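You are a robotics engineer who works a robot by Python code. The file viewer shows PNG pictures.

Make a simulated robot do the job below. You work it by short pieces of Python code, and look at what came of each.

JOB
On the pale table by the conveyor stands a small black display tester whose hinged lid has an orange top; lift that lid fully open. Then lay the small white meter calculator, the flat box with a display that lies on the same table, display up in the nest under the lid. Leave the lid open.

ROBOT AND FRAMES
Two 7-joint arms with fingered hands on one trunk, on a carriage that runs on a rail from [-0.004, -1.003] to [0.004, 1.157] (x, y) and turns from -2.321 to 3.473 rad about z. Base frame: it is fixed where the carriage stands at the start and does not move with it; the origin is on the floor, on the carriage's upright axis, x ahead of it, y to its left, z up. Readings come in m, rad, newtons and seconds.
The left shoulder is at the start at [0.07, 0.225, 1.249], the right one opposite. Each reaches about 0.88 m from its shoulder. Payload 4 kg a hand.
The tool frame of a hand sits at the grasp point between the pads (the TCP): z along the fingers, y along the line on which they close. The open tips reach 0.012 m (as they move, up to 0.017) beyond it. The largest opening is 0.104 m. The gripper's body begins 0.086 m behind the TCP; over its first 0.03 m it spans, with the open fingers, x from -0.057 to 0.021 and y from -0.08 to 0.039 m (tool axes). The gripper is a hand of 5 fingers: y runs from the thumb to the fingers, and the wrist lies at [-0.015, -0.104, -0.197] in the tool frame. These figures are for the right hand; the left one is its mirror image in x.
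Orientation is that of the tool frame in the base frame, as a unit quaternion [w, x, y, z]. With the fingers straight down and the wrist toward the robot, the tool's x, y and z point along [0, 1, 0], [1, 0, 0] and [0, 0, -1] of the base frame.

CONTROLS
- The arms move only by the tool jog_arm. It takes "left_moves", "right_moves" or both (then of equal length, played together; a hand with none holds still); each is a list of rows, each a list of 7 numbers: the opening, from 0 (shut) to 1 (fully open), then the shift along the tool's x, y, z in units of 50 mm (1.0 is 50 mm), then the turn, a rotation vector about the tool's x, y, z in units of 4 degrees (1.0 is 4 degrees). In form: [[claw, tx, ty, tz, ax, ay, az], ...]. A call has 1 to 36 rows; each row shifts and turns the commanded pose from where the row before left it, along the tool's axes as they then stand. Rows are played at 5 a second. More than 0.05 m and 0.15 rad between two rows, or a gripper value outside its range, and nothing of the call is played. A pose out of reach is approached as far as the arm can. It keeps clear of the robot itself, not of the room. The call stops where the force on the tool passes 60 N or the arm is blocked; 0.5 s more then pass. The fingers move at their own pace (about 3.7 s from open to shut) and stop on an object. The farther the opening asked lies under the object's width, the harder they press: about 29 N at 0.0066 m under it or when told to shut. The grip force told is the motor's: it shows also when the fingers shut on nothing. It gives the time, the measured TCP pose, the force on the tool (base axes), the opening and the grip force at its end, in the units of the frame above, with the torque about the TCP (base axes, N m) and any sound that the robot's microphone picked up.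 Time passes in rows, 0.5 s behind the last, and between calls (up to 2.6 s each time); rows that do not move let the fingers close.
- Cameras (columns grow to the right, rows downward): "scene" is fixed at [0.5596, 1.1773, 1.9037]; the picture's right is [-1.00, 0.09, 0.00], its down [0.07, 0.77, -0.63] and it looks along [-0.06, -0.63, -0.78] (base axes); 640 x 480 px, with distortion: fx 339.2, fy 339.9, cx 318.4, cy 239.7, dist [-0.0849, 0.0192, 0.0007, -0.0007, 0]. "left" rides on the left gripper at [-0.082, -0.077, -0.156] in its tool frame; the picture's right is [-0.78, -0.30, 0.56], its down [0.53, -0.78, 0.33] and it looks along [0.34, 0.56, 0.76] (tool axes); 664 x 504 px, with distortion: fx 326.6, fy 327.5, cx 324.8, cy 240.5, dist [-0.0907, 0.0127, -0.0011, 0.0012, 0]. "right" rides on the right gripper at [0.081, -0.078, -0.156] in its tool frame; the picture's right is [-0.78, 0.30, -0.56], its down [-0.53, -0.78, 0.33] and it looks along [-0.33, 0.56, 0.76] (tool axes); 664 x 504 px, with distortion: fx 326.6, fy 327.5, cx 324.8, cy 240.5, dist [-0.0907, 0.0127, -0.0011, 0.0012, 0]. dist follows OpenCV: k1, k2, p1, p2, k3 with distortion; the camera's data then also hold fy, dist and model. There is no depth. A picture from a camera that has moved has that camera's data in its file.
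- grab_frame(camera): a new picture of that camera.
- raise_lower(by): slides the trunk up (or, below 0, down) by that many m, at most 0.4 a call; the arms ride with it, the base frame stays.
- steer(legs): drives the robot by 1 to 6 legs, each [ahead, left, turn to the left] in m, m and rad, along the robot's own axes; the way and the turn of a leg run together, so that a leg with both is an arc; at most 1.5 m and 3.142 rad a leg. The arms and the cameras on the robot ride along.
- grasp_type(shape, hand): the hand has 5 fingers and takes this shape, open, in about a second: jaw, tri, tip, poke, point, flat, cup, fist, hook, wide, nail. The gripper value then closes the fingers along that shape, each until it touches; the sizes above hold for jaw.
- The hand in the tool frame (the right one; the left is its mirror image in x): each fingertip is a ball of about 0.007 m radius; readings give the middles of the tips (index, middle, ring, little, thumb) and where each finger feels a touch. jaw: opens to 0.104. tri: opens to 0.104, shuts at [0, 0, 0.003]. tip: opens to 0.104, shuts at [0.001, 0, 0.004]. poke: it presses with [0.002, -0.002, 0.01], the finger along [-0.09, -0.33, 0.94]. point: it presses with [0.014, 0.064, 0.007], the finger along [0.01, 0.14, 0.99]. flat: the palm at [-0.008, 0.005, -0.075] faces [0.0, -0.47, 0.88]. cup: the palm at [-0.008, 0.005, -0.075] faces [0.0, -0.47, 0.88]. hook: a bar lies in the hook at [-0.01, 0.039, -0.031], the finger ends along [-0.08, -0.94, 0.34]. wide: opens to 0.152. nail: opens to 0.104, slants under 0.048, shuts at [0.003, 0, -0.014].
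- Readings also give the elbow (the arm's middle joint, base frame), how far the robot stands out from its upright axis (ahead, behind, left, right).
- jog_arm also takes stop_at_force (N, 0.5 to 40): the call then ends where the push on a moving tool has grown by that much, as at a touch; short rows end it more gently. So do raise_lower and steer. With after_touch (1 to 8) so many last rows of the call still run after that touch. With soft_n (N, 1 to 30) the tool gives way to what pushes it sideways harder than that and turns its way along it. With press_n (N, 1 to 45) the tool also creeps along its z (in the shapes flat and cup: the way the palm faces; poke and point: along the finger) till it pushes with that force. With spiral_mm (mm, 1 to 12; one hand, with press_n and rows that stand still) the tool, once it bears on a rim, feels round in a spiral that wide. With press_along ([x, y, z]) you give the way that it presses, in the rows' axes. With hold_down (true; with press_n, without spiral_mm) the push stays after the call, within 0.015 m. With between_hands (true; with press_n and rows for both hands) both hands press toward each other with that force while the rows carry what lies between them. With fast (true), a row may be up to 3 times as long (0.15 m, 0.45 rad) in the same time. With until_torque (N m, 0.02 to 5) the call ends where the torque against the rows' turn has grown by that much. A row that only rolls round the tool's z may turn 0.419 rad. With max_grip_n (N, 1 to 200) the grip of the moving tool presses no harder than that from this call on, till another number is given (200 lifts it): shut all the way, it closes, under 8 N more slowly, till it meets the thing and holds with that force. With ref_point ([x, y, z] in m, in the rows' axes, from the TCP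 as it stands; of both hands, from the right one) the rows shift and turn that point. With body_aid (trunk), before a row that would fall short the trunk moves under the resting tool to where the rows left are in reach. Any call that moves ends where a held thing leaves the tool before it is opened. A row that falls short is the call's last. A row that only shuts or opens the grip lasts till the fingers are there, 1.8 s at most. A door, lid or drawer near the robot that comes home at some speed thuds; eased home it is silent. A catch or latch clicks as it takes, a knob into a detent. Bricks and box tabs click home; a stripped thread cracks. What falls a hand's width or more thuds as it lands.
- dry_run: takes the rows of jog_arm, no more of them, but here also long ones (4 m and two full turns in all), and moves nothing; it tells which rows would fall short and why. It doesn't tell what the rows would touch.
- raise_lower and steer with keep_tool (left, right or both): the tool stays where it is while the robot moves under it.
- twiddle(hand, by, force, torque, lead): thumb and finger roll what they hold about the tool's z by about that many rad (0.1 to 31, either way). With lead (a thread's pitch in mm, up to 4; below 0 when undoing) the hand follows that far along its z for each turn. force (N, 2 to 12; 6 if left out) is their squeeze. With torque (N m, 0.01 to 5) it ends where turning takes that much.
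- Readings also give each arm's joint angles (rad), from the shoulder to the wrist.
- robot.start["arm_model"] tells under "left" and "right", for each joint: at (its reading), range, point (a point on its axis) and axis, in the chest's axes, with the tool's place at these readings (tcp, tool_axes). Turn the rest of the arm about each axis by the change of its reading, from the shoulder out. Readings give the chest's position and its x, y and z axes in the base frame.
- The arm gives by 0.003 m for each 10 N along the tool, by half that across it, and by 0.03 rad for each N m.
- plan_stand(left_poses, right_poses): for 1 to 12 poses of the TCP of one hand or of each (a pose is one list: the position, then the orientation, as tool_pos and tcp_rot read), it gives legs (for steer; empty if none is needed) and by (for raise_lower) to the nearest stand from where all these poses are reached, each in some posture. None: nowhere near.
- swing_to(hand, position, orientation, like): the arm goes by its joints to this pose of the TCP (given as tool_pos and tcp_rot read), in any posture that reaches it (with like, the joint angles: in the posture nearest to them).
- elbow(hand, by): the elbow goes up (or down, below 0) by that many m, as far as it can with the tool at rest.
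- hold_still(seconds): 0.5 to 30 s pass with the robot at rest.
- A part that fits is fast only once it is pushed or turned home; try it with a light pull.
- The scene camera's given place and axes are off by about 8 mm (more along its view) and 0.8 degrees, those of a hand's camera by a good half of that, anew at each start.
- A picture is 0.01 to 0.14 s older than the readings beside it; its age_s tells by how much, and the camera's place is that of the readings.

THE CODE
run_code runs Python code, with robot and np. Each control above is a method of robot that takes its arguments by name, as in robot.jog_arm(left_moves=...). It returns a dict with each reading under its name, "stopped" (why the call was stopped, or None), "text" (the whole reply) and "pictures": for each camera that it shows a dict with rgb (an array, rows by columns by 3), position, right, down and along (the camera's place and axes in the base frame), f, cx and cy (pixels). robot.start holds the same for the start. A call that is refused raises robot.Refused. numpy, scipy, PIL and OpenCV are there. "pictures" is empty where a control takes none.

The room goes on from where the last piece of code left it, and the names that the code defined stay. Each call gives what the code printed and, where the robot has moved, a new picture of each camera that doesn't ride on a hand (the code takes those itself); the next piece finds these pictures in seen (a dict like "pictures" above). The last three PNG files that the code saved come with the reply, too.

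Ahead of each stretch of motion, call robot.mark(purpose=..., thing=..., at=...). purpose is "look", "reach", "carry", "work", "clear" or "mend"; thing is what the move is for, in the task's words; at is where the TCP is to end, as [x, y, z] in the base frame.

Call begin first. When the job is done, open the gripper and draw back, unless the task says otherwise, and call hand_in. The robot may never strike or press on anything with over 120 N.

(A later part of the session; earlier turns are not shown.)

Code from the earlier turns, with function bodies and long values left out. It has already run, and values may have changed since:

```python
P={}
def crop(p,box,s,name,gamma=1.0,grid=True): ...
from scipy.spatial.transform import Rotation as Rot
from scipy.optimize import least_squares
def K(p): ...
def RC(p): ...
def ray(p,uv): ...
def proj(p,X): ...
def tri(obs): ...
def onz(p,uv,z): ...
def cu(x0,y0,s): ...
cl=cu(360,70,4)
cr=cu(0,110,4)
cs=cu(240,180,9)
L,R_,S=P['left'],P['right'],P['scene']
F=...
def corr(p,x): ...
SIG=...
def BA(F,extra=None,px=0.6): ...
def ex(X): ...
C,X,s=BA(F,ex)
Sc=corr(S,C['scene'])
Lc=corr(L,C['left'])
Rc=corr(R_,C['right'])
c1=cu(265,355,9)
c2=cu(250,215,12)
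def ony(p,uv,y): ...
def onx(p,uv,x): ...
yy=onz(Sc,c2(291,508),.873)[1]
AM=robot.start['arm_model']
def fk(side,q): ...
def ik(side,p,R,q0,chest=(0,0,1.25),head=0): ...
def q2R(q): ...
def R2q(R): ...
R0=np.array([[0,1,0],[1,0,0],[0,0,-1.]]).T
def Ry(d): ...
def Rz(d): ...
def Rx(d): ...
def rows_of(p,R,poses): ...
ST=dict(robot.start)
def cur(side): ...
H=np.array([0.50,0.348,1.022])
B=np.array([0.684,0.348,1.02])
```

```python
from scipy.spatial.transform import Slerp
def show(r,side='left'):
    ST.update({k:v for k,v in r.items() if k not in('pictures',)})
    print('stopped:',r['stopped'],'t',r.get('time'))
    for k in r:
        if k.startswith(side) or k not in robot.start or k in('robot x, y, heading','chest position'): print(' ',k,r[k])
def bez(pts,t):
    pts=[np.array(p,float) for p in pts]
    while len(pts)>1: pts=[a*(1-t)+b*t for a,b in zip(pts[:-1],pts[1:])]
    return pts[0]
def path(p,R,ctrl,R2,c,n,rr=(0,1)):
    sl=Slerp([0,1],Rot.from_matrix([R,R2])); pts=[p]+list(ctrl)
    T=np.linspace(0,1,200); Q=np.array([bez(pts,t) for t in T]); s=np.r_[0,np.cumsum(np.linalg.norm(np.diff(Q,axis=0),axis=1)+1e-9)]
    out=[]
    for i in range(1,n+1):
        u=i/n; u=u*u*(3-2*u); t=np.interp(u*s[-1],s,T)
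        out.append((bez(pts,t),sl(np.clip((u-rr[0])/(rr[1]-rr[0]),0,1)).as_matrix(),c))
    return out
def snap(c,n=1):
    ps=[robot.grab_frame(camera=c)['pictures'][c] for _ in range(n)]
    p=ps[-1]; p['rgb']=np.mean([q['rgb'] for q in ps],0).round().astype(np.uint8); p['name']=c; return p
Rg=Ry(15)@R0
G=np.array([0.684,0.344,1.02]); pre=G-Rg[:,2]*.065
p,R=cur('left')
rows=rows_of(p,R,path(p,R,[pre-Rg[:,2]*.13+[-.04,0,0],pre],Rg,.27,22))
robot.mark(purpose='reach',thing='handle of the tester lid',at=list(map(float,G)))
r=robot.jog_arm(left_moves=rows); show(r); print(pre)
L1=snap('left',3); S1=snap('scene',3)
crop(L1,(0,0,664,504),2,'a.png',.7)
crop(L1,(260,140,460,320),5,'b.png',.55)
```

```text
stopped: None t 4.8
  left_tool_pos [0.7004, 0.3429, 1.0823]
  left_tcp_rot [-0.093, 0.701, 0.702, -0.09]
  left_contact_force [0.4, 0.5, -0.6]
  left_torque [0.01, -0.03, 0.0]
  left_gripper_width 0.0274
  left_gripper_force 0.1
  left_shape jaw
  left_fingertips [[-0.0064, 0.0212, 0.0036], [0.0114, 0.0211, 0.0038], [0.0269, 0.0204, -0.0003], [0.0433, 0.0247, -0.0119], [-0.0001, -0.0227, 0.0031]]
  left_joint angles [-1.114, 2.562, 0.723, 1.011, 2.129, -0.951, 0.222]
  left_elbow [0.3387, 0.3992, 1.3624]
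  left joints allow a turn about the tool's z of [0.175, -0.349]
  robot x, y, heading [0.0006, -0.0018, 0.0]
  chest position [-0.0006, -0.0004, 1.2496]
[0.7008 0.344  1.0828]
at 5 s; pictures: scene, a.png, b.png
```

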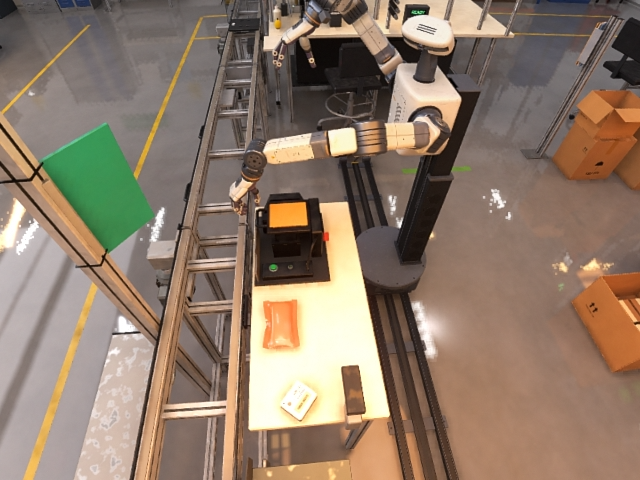

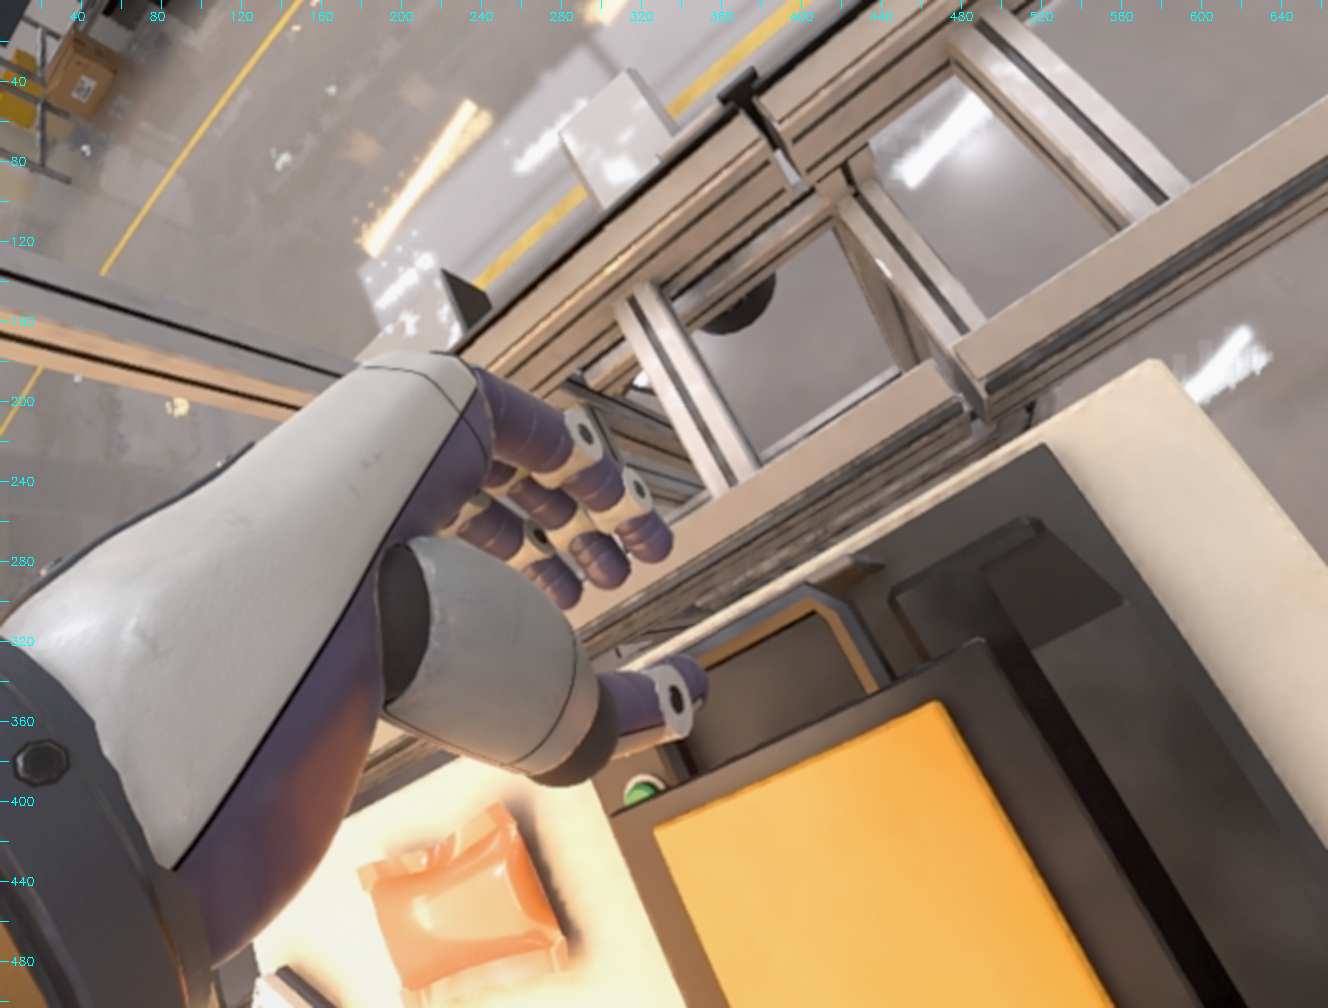

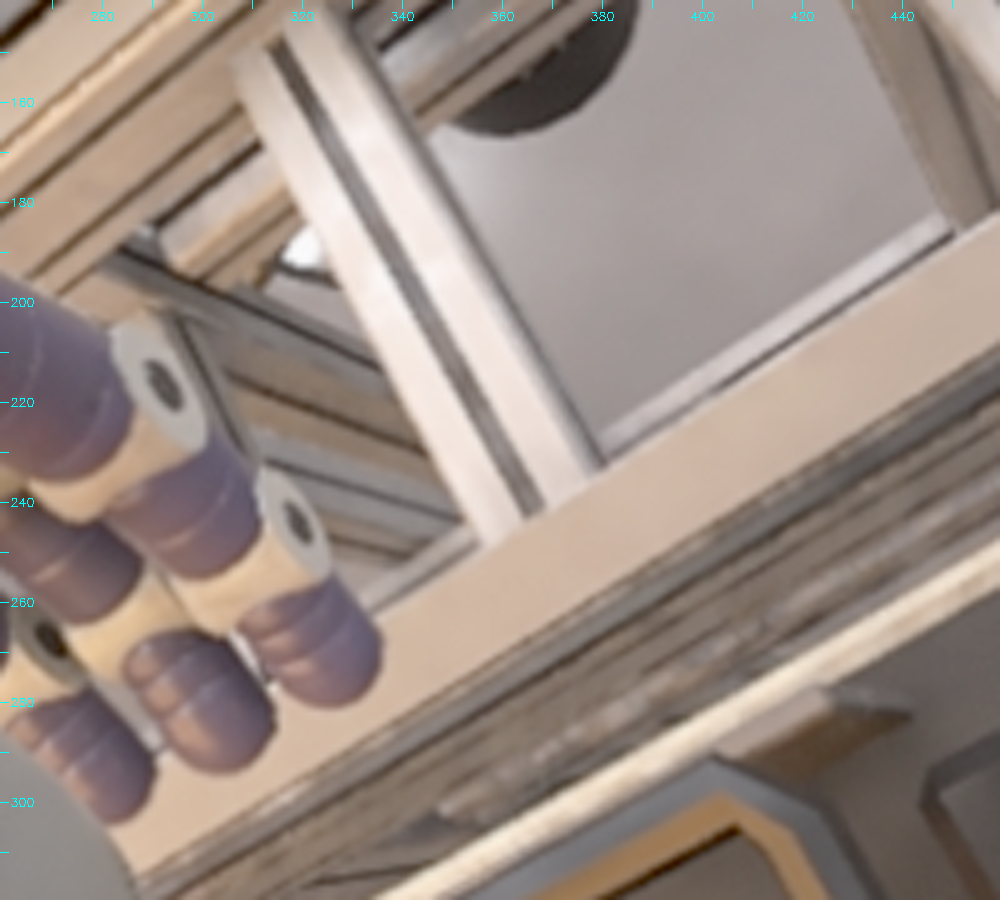

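```python
crop(L1,(290,260,520,430),6,'a.png',.6)
crop(S1,(220,130,340,250),8,'b.png',.6)
p,R=cur('left')
tips=np.array(ST['left_fingertips'])@R.T+p
print(proj(L1,tips),proj(corr(L1,C['left']),tips),proj(Sc,tips))
```

```text
[[331.291  264.2124]
 [309.4515 278.7902]
 [287.5147 290.0968]
 [255.4091 292.5729]
 [346.2913 335.2771]] [[331.4928 266.8207]
 [309.3727 281.6252]
 [287.1439 293.1113]
 [254.5952 295.6443]
 [346.7994 339.147 ]] [[244.552  205.6616]
 [244.3797 209.3988]
 [243.8781 211.837 ]
 [241.0181 213.4182]
 [256.4263 203.7028]]
at 5 s; pictures: a.png, b.png
```

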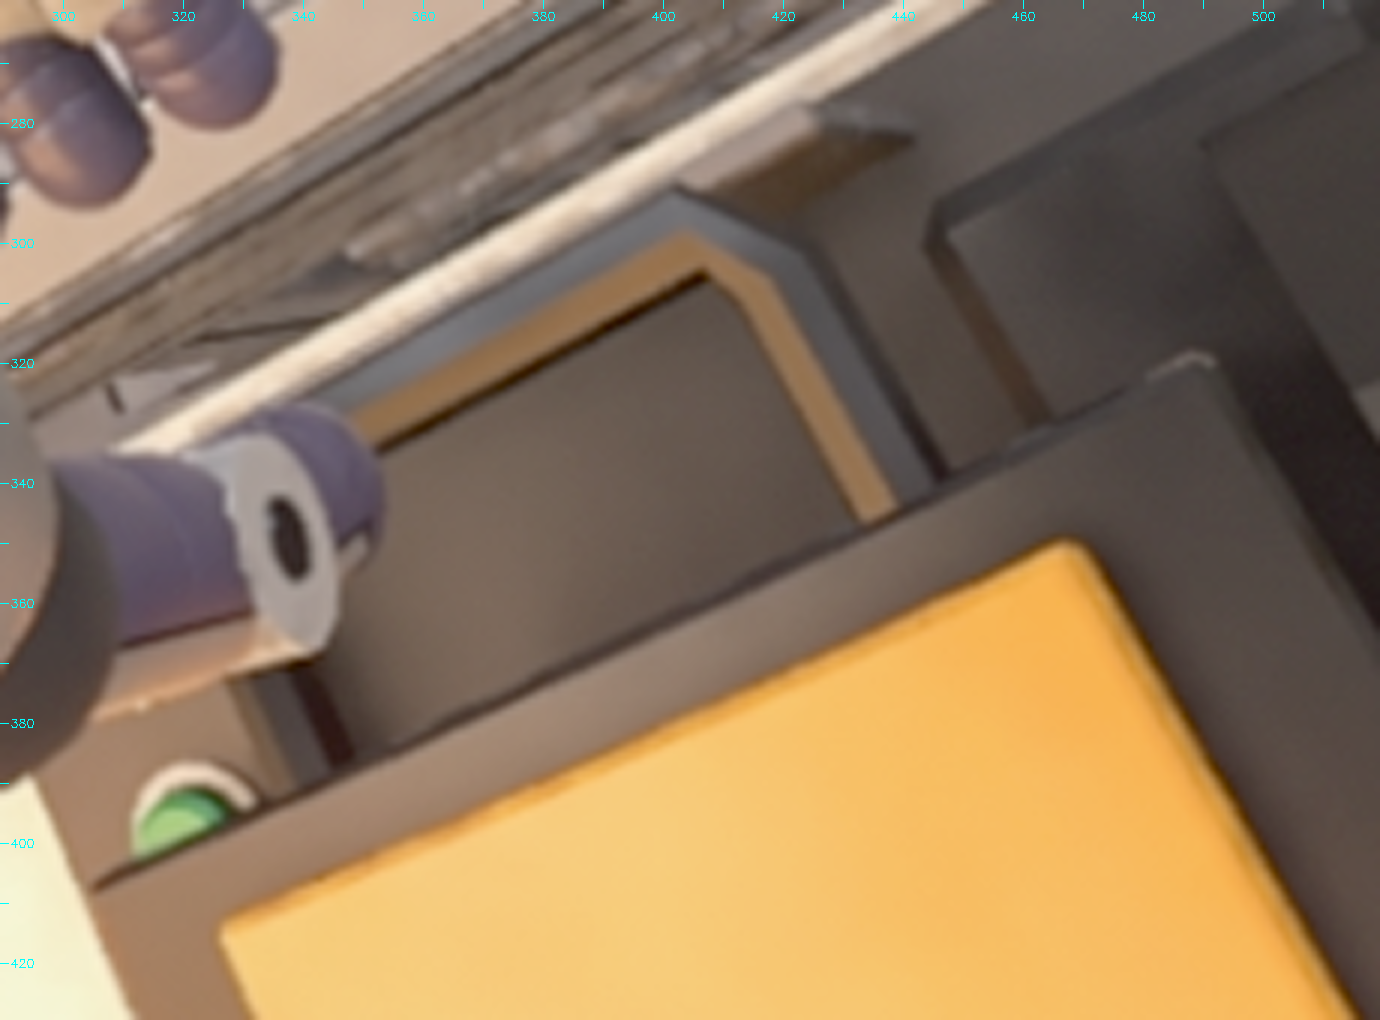

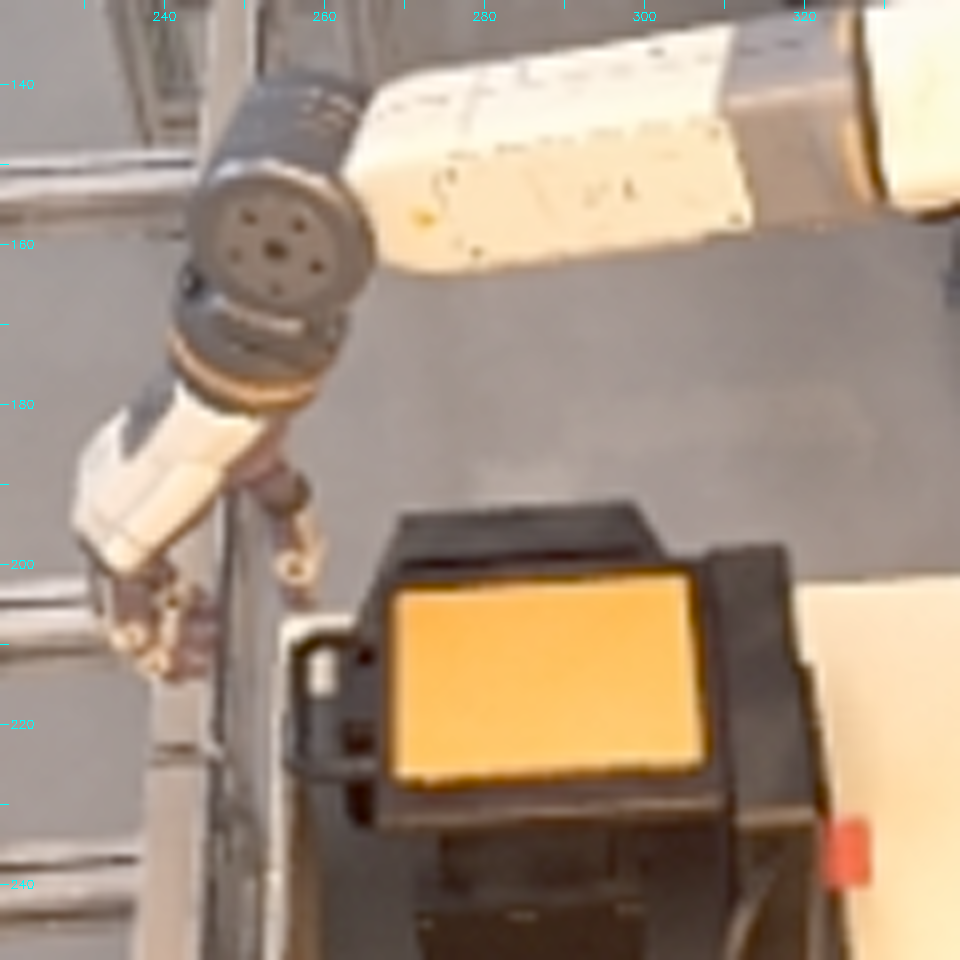

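```python
c3=cu(290,260,6); c4=cu(0,0,2)
F['o++'].append((L1,c3(218,930))); F['o+-'].append((L1,c3(1070,535)))
F['lid+-'].append((L1,c3(1200,352))); F['lid++'].append((L1,c3(88,888)))
F['table+-'].append((L1,c4(1155,354)))
F['h-']=[(L,cl(343,161)),(R_,cr(350,243)),(L1,c3(685,215))]
F['base+-']=[(R_,cr(580,487)),(L1,c4(1046,442))]
C,X,s=BA(F,ex,px=.8)
print(C,s.cost)
for k in X: print(k,X[k])
Sc=corr(S,C['scene']);Lc=corr(L,C['left']);Rc=corr(R_,C['right']);L1c=corr(L1,C['left'])
for z in (1.015,1.02,1.025):
    print(z,[onz(L1c,c3(*u),z) for u in [(480,290),(515,375),(880,400),(300,730)]],onz(Rc,cr(270,190),z),onz(Lc,cl(275,205),z),onz(Sc,cs(155,340),z))
p,R=cur('left')
poses=[(G,Rg,.25)]+[(H+Ry(-a)@(G-H),Ry(-a)@Rg,0) for a in range(5,121,5)]
print(robot.dry_run(left_moves=rows_of(p,R,poses))['text'])
```

```text
{'scene': array([ 0.0044,  0.0003, -0.0027, -0.0033,  0.0071, -0.0063]), 'left': array([ 0.0019, -0.0008,  0.0048,  0.0064, -0.0087, -0.0029]), 'right': array([ 0.0001, -0.0019, -0.0011,  0.0063,  0.0003, -0.0026])} 14.036895361805323
o++ [0.643  0.4072 1.0335]
o+- [0.6435 0.2972 1.0334]
o-- [0.5128 0.2976 1.0334]
o-+ [0.5131 0.4083 1.0333]
lid+- [0.6529 0.2778 1.0243]
lid-- [0.5036 0.2785 1.0272]
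lid++ [0.6525 0.4256 1.0286]
lid-+ [0.5039 0.4249 1.026 ]
h+ [0.6881 0.3877 1.025 ]
h- [0.6905 0.3175 1.0239]
green [0.6444 0.488  0.9118]
base-+ [0.4459 0.5369 0.8698]
base-- [0.4453 0.2093 0.873 ]
table+- [0.7227 0.1386 0.8619]
side+- [0.6423 0.2384 1.0257]
side-- [0.5331 0.2383 1.025 ]
side-+ [0.5328 0.2675 1.0265]
hous-- [0.4649 0.2708 1.0264]
hous-+ [0.4667 0.4352 1.0253]
hous++ [0.5008 0.4336 1.024 ]
table-- [0.3237 0.139  0.8621]
table-+ [0.3264 0.9995 0.8628]
base+- [0.7117 0.2077 0.8748]
1.015 [array([0.6958, 0.3473, 1.015 ]), array([0.6848, 0.3483, 1.015 ]), array([0.663 , 0.3108, 1.015 ]), array([0.6585, 0.3961, 1.015 ])] [0.6949 0.3563 1.015 ] [0.6984 0.3473 1.015 ] [0.6898 0.3435 1.015 ]
1.02 [array([0.6952, 0.3455, 1.02  ]), array([0.6844, 0.3465, 1.02  ]), array([0.6631, 0.3098, 1.02  ]), array([0.6587, 0.3932, 1.02  ])] [0.6926 0.3542 1.02  ] [0.6937 0.348  1.02  ] [0.689  0.3482 1.02  ]
1.025 [array([0.6946, 0.3437, 1.025 ]), array([0.684 , 0.3447, 1.025 ]), array([0.6632, 0.3088, 1.025 ]), array([0.6589, 0.3904, 1.025 ])] [0.6904 0.3521 1.025 ] [0.689  0.3486 1.025 ] [0.6883 0.3529 1.025 ]
every row is in reach
left fingertips at the last pose, as now bent (base frame): [[0.407, 0.339, 1.204], [0.407, 0.356, 1.204], [0.403, 0.372, 1.203], [0.391, 0.388, 1.203], [0.417, 0.345, 1.162]]
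at 5 s; pictures: scene
```

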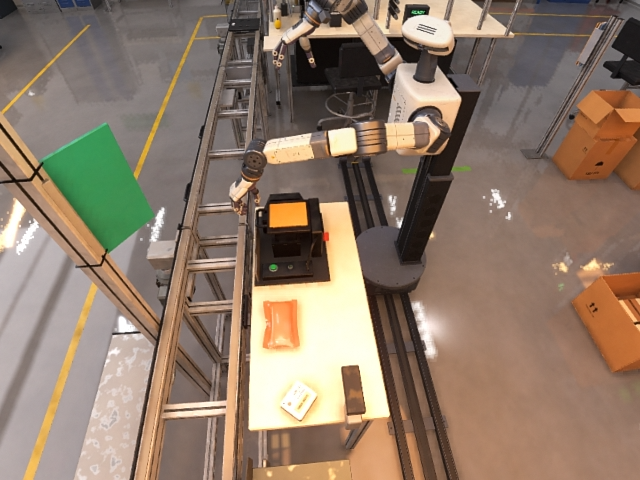

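```python
Bar=np.array([0.690,0.345,1.021]); G=Bar+Rg[:,2]*.003
p,R=cur('left')
rows=rows_of(p,R,path(p,R,[G-Rg[:,2]*.035,G],Rg,.27,10))
robot.mark(purpose='reach',thing='handle of the tester lid',at=list(map(float,G)))
r=robot.jog_arm(left_moves=rows,stop_at_force=6); show(r); print(G)
L2=snap('left',3); S2=snap('scene',3)
crop(L2,(220,180,500,420),4,'a.png',.6)
crop(S2,(220,160,340,270),8,'b.png',.6)
```

```text
stopped: None t 8.2
  left_tool_pos [0.689, 0.3463, 1.0177]
  left_tcp_rot [-0.092, 0.7, 0.701, -0.096]
  left_contact_force [-0.3, 0.0, -0.3]
  left_torque [0.01, 0.01, 0.0]
  left_gripper_width 0.0274
  left_gripper_force 0.0
  left_shape jaw
  left_fingertips [[-0.0064, 0.0212, 0.0036], [0.0114, 0.0211, 0.0038], [0.0269, 0.0204, -0.0003], [0.0433, 0.0247, -0.0119], [-0.0001, -0.0227, 0.0031]]
  left_joint angles [-1.164, 2.557, 0.625, 1.084, 2.161, -0.798, 0.243]
  left_elbow [0.3431, 0.403, 1.3464]
  left joints allow a turn about the tool's z of [0.0, 0.0]
  robot x, y, heading [0.0006, -0.0018, 0.0]
  chest position [-0.0005, -0.0002, 1.2499]
[0.6892 0.345  1.0181]
at 8 s; pictures: scene, a.png, b.png
```

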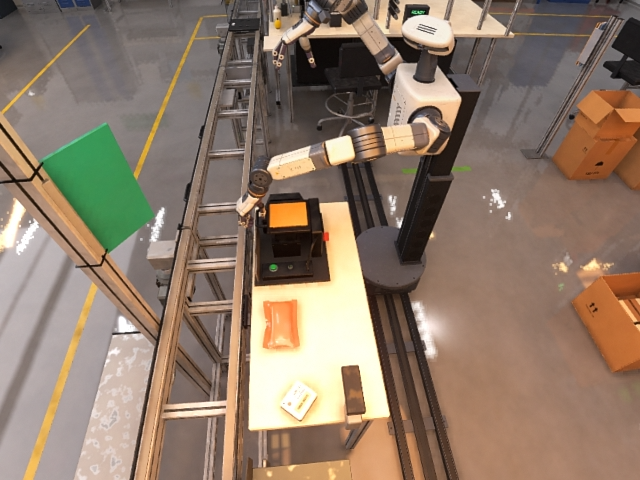

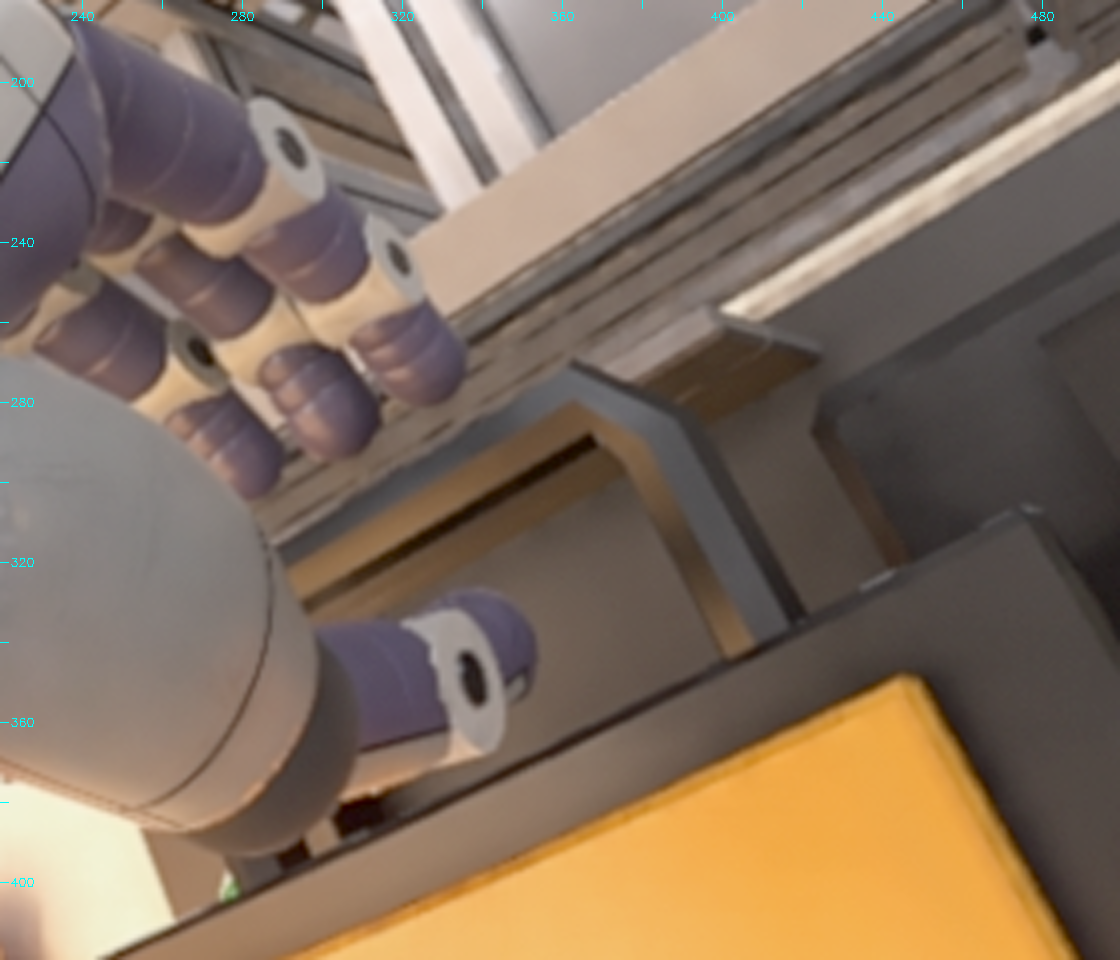

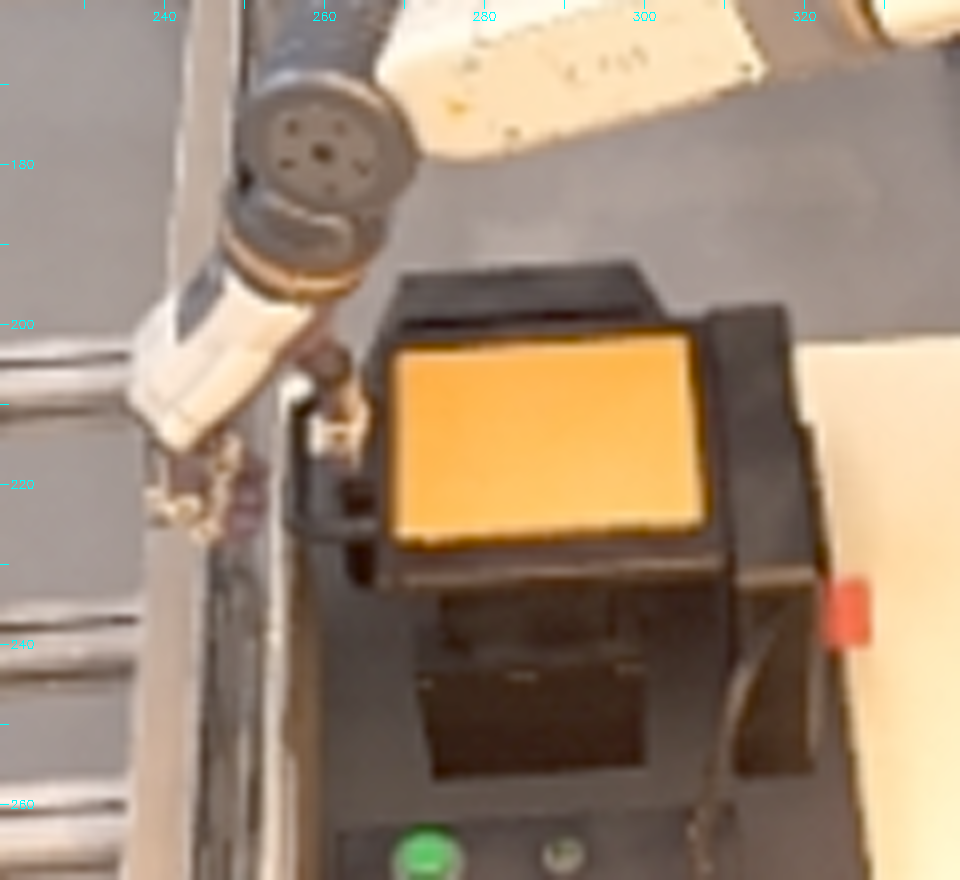

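```python
c5=cu(220,180,4); L2c=corr(L2,C['left'])
a=tri([(L1c,c3(690,232)),(L2c,c5(577,402))]); b=tri([(L1c,c3(706,272)),(L2c,c5(594,438))]); c_=tri([(L1c,c3(675,186)),(L2c,c5(570,362))])
print(a,b,c_,tri([(L1c,c3(1070,535)),(L2c,c5(910,672))]))
if abs((a[0][2]+b[0][2])/2-1.021)<.006:
    r=robot.jog_arm(left_moves=[[0,0,0,0,0,0,0]]*3,max_grip_n=25); show(r)
    L3=snap('left',3); crop(L3,(220,180,500,420),4,'a.png',.6)
```

```text
(array([0.6888, 0.3174, 1.0263]), array([0.0005, 0.0005])) (array([0.6845, 0.3191, 1.0216]), array([0.0005, 0.0005])) (array([0.6946, 0.3172, 1.0221]), array([0.0007, 0.0007])) (array([0.6409, 0.3012, 1.0063]), array([0.0003, 0.0003]))
stopped: None t 11.0
  left_tool_pos [0.6892, 0.3462, 1.0178]
  left_tcp_rot [-0.094, 0.704, 0.698, -0.095]
  left_contact_force [0.5, 0.2, -0.7]
  left_mean force [0.33, -0.21, 0.01]
  left_torque [0.03, -0.01, -0.24]
  left_gripper_width 0.0009
  left_gripper_force 24.9
  left_shape jaw
  left_fingertips [[-0.005, 0.0039, 0.0047], [0.0115, 0.0049, 0.0032], [0.0269, 0.0069, 0.0001], [0.0438, 0.0041, -0.0123], [-0.0002, -0.0122, 0.0024]]
  left_touch [[-0.0051, 0.0027, -0.0017], [0.0122, 0.0011, -0.001], [0.0274, 0.0026, -0.0027], [0.0428, 0.0013, -0.0089], [0.0001, -0.0082, -0.0032]]
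  left_joint angles [-1.164, 2.557, 0.627, 1.084, 2.161, -0.798, 0.236]
  left_elbow [0.3431, 0.403, 1.3464]
  right_mean force [-0.18, 0.23, -0.08]
  left joints allow a turn about the tool's z of [0.0, 0.0]
  robot x, y, heading [0.0006, -0.0018, 0.0]
  chest position [0.0, -0.0001, 1.2499]
at 11 s; pictures: scene, a.png
```

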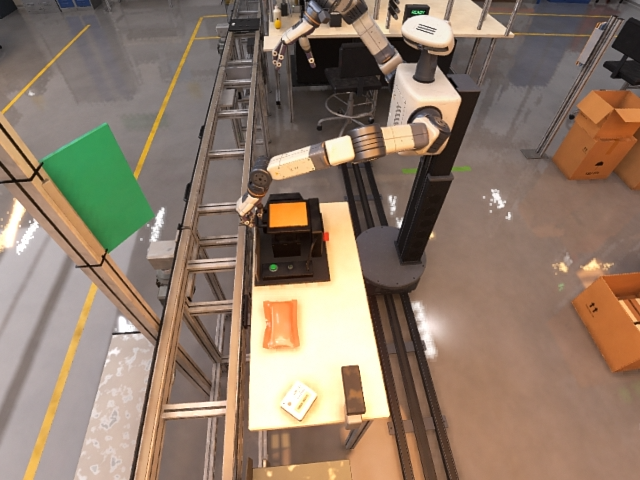

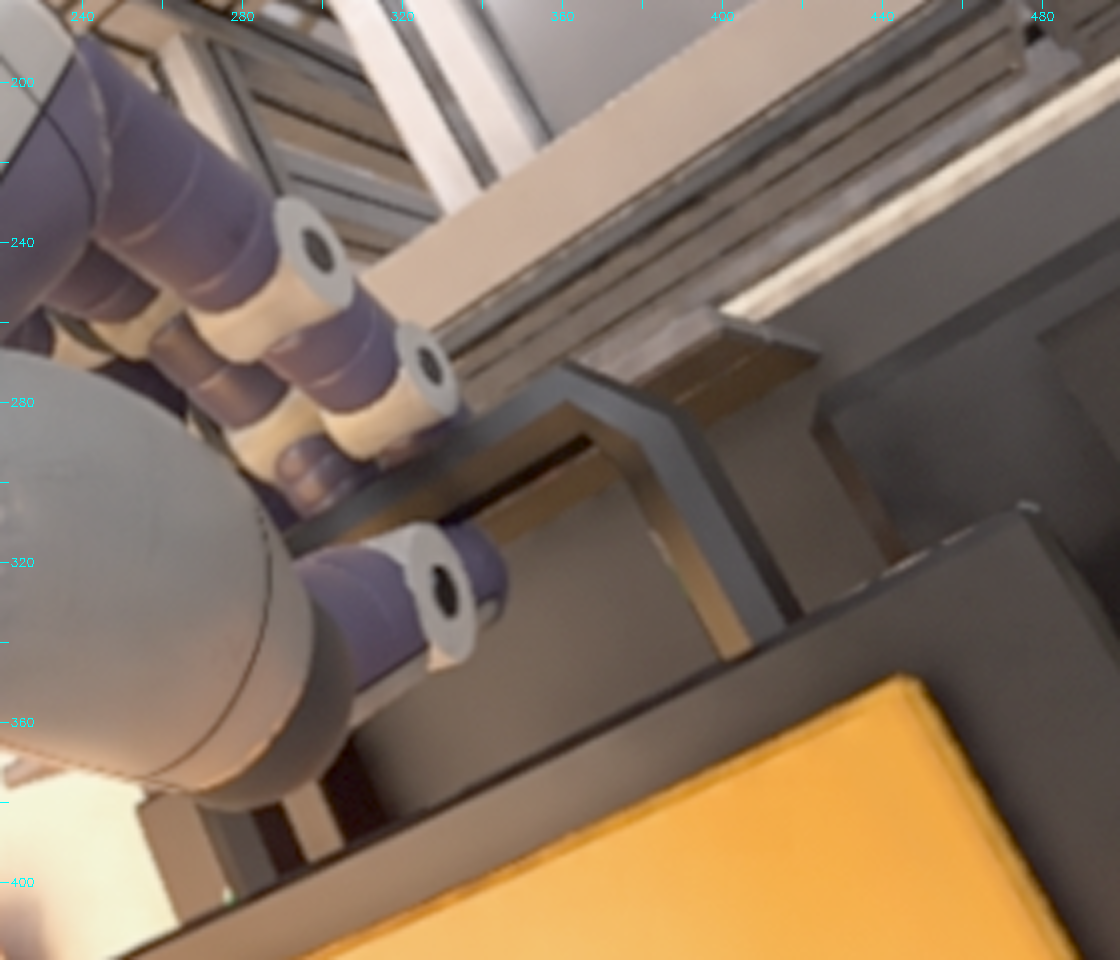

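```python
H=np.array([0.502,0.346,1.022]); G0,Rg0=cur('left')
def arc(a): return (H+Ry(-a)@(G0-H),Ry(-a)@Rg0,0)
angs=[1,3,6]+list(range(10,61,4))
rows=rows_of(G0,Rg0,[arc(a) for a in angs])
robot.mark(purpose='work',thing='lid of the display tester',at=list(map(float,arc(105)[0])))
r=robot.jog_arm(left_moves=rows,soft_n=6,stop_at_force=20); show(r); print(arc(angs[-1])[0],R2q(arc(angs[-1])[1])); print(r['text'][-400:])
L4=snap('left',3); S4=snap('scene',3); R4=snap('right',3)
crop(L4,(220,180,500,420),4,'a.png',.6)
crop(S4,(230,140,370,290),7,'b.png',.55)
crop(R4,(0,110,200,370),4,'c.png',0.55)
```

```text
stopped: None t 19.0
  left_tool_pos [0.6091, 0.3455, 1.1842]
  left_tcp_rot [0.254, 0.662, 0.655, 0.261]
  left_contact_force [5.2, -0.1, 1.8]
  left_torque [0.27, 0.03, -0.1]
  left_gripper_width 0.0008
  left_gripper_force 25.0
  left_shape jaw
  left_fingertips [[-0.005, 0.0039, 0.0047], [0.0115, 0.0049, 0.0032], [0.0269, 0.0069, 0.0001], [0.0438, 0.0041, -0.0123], [0.0003, -0.0108, 0.002]]
  left_touch [[-0.0057, 0.0032, -0.0034], [0.0128, 0.002, -0.0012], [0.0273, 0.003, -0.0013], [0.0435, 0.0027, -0.009], [0.0007, -0.0081, -0.0034]]
  left_joint angles [-0.661, 1.84, 0.576, 2.133, 0.166, -0.691, 1.655]
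  left_elbow [0.1444, 0.5498, 1.3186]
  left joints allow a turn about the tool's z of [5.76, -1.92]
  robot x, y, heading [0.0006, -0.0018, 0.0]
  chest position [0.0014, -0.0008, 1.2492]
[0.6048 0.3462 1.1785] [0.25609567672376116, 0.6615639635578379, 0.655833386624112, 0.2581292224336304]
angles: [2.44, 0.131, -1.663, 1.241, -1.34, 1.585, -2.04]
right_elbow: [0.2905, -0.2488, 1.51]
left joints allow a turn about the tool's z of: [5.76, -1.92]
trunk travel left (down, up): [-0.744, 0.196]
robot x, y, heading: [0.0006, -0.0018, 0.0]
stands out: [0.629, 0.228, 1.378, 1.223]
chest position: [0.0014, -0.0008, 1.2492]
chest axes: [[1.0, 0.0, -0.0006], [0.0, 1.0, 0.0], [0.0006, 0.0, 1.0]]
at 19 s; pictures: scene, a.png, b.png, c.png
```

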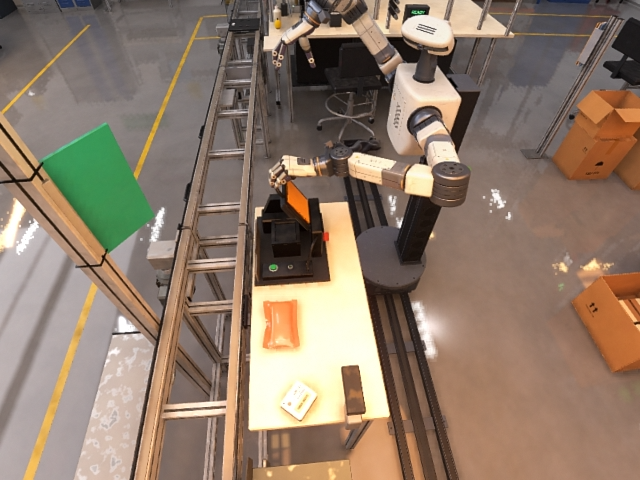

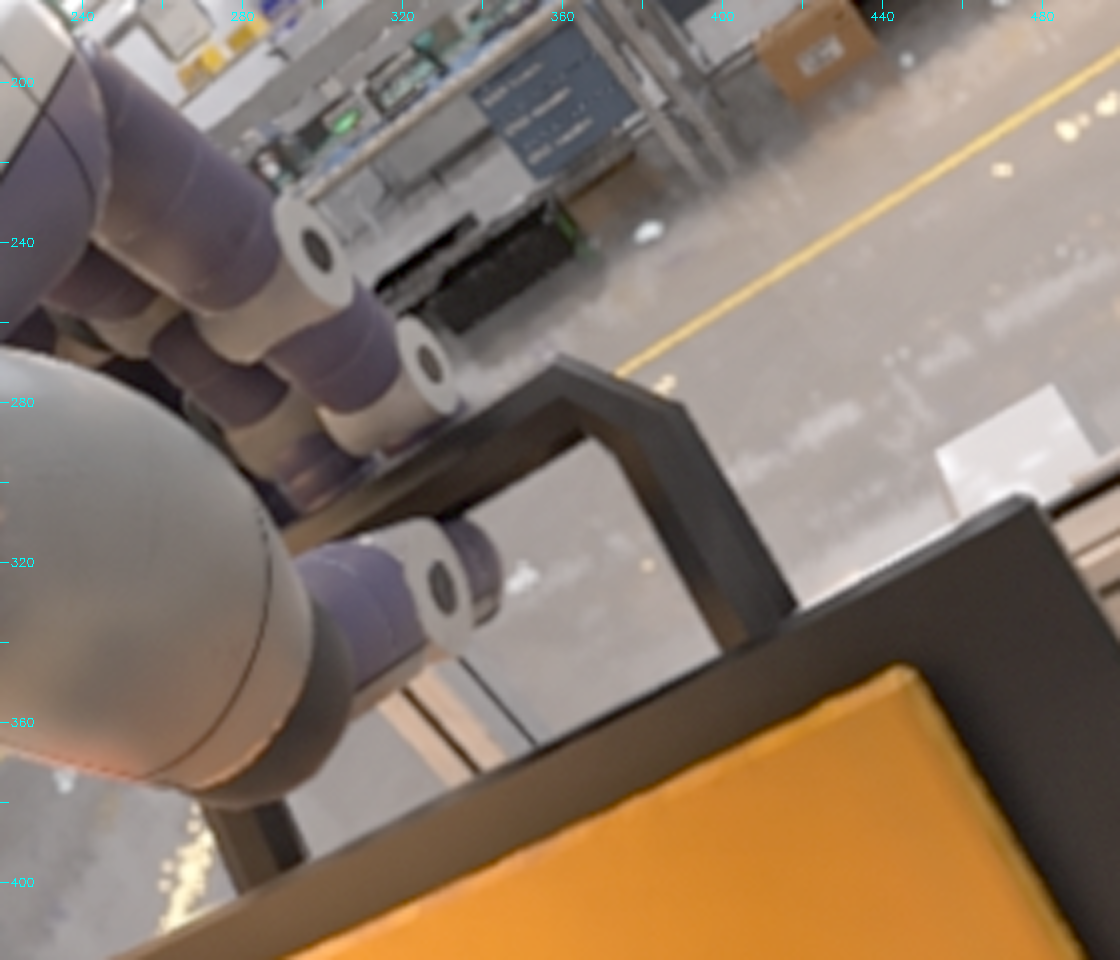

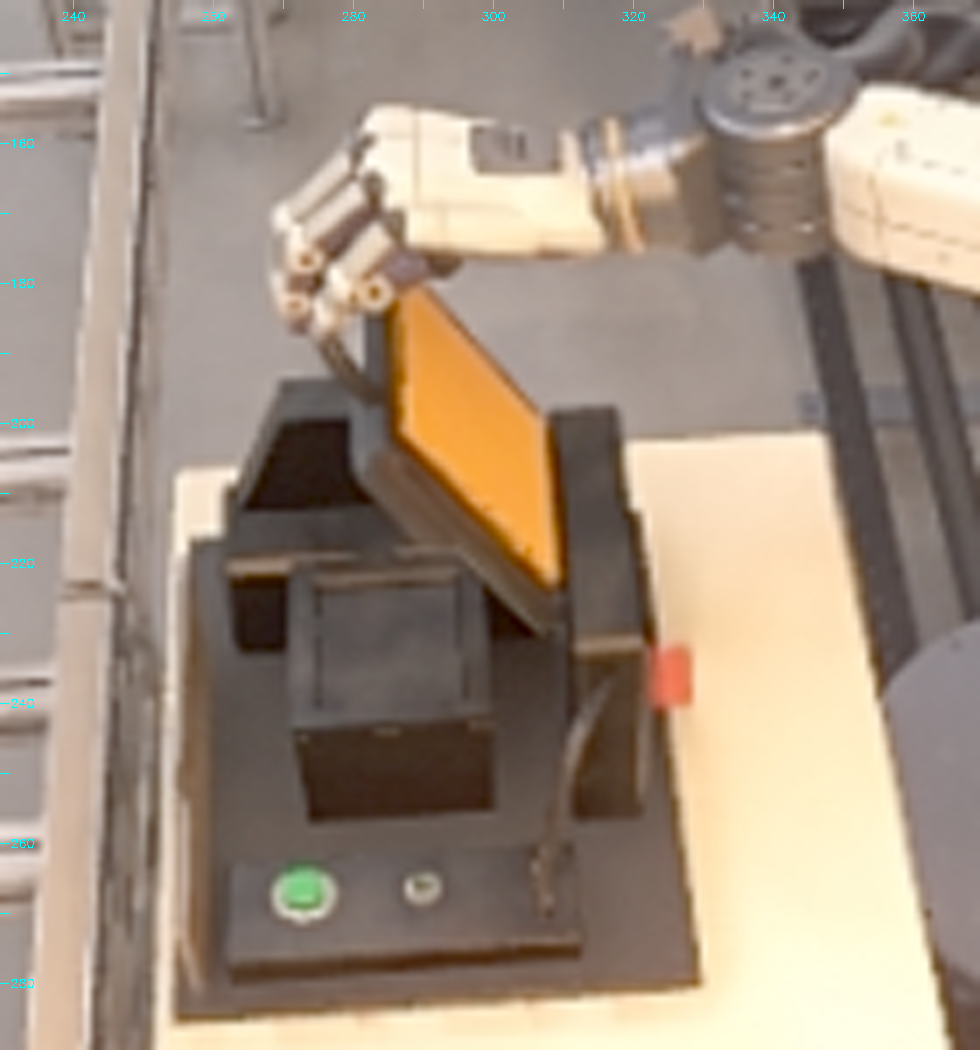

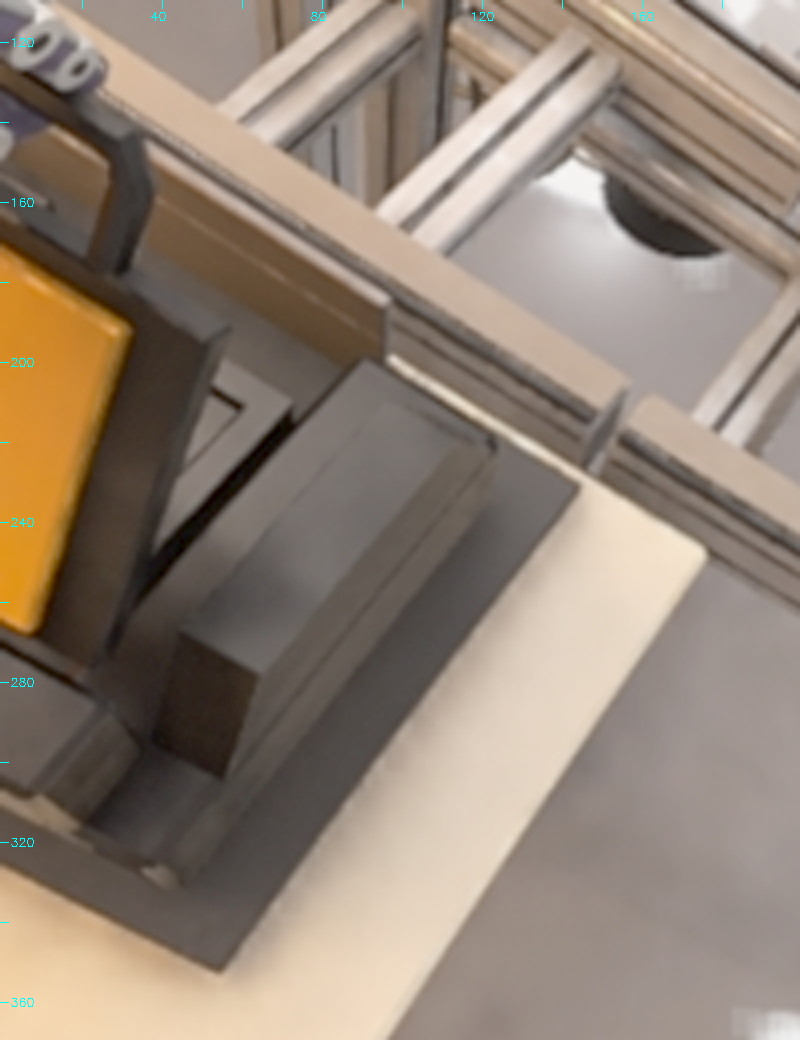

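```python
p1,R1=cur('left')
dR=R1@Rg0.T; print(np.degrees(Rot.from_matrix(dR).as_rotvec()))
A=(np.eye(3)-Ry(-58))[np.ix_([0,2],[0,2])]
h=np.linalg.solve(A,(p1+R1[:,1]*.0015-Ry(-58)@G0)[[0,2]]); print(h)
H=np.array([h[0],.346,h[1]])
def arc2(a): return (H+Ry(-(a-58))@(p1-H),Ry(-(a-58))@R1,0)
angs=[60,63]+list(range(67,92,4))+list(np.arange(93,121,1.5))
rows=rows_of(p1,R1,[arc2(a) for a in angs]); print(len(rows))
print(robot.dry_run(left_moves=rows)['text'])
```

```text
[  0.4018 -58.0714  -0.1627]
[0.4987 1.0303]
28
every row is in reach
left fingertips at the last pose, as now bent (base frame): [[0.415, 0.339, 1.201], [0.414, 0.356, 1.202], [0.41, 0.371, 1.203], [0.399, 0.386, 1.197], [0.417, 0.344, 1.186]]
at 19 s; pictures: scene
```

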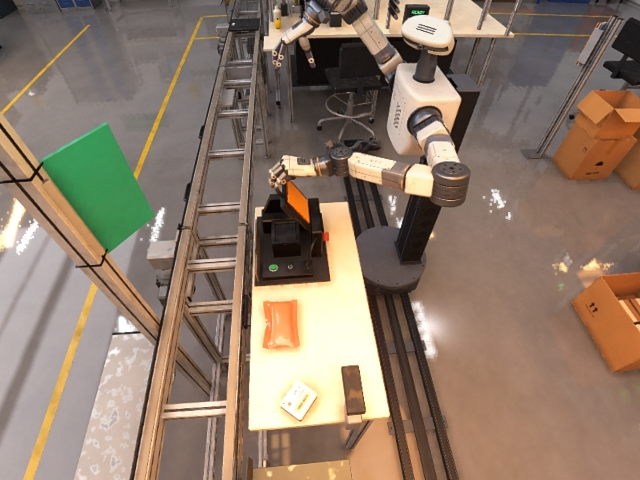

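```python
angs=list(np.arange(60.5,76,3))+list(np.arange(77,112,1.2)); angs=angs[:36]
rows=rows_of(p1,R1,[arc2(a) for a in angs])
r=robot.jog_arm(left_moves=rows,soft_n=6,stop_at_force=5); show(r)
p,R=cur('left'); print(angs[-1],np.degrees(Rot.from_matrix(R@Rg0.T).as_rotvec()),np.degrees(np.arctan2(p[2]-H[2],p[0]-H[0])-np.arctan2(G0[2]-H[2],G0[0]-H[0])))
L5=snap('left',3); S5=snap('scene',3); R5=snap('right',3)
crop(L5,(220,180,500,420),4,'a.png',.6)
crop(S5,(230,140,400,290),6,'b.png',.55)
crop(R5,(0,110,200,370),4,'c.png',0.55)
```

```text
stopped: stopped in row 22 (left hand): the force on the tool changed by as much as was asked; the commanded pose now lies on the row's line, as far along as the tool got t 25.0
  left_tool_pos [0.4994, 0.346, 1.2173]
  left_tcp_rot [0.438, 0.55, 0.549, 0.453]
  left_contact_force [1.6, 2.7, -1.8]
  left_torque [0.15, 0.0, 0.06]
  left_gripper_width 0.0008
  left_gripper_force 24.7
  left_shape jaw
  left_fingertips [[-0.005, 0.0039, 0.0047], [0.0115, 0.0049, 0.0032], [0.0269, 0.0069, 0.0001], [0.0438, 0.0041, -0.0123], [0.0003, -0.0108, 0.002]]
  left_touch [[-0.0068, 0.0035, -0.0034], [0.0117, 0.0011, -0.0007], [0.027, 0.0024, -0.0019], [0.0428, 0.0007, -0.0091], [0.0001, -0.0086, -0.0031]]
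  left_joint angles [-0.693, 1.304, 0.419, 2.426, -0.993, -0.843, 2.035]
  left_elbow [0.0321, 0.5548, 1.1762]
  left joints allow a turn about the tool's z of [0.698, -0.524]
  robot x, y, heading [0.0006, -0.0018, 0.0]
  chest position [0.001, -0.0004, 1.2492]
  stopped in row 22 (left hand) the force on the tool changed by as much as was asked; the commanded pose now lies on the row's line, as far along as the tool got
111.80000000000008 [  1.064  -93.4227   0.2083] 93.52060090526298
at 25 s; pictures: scene, a.png, b.png, c.png
```

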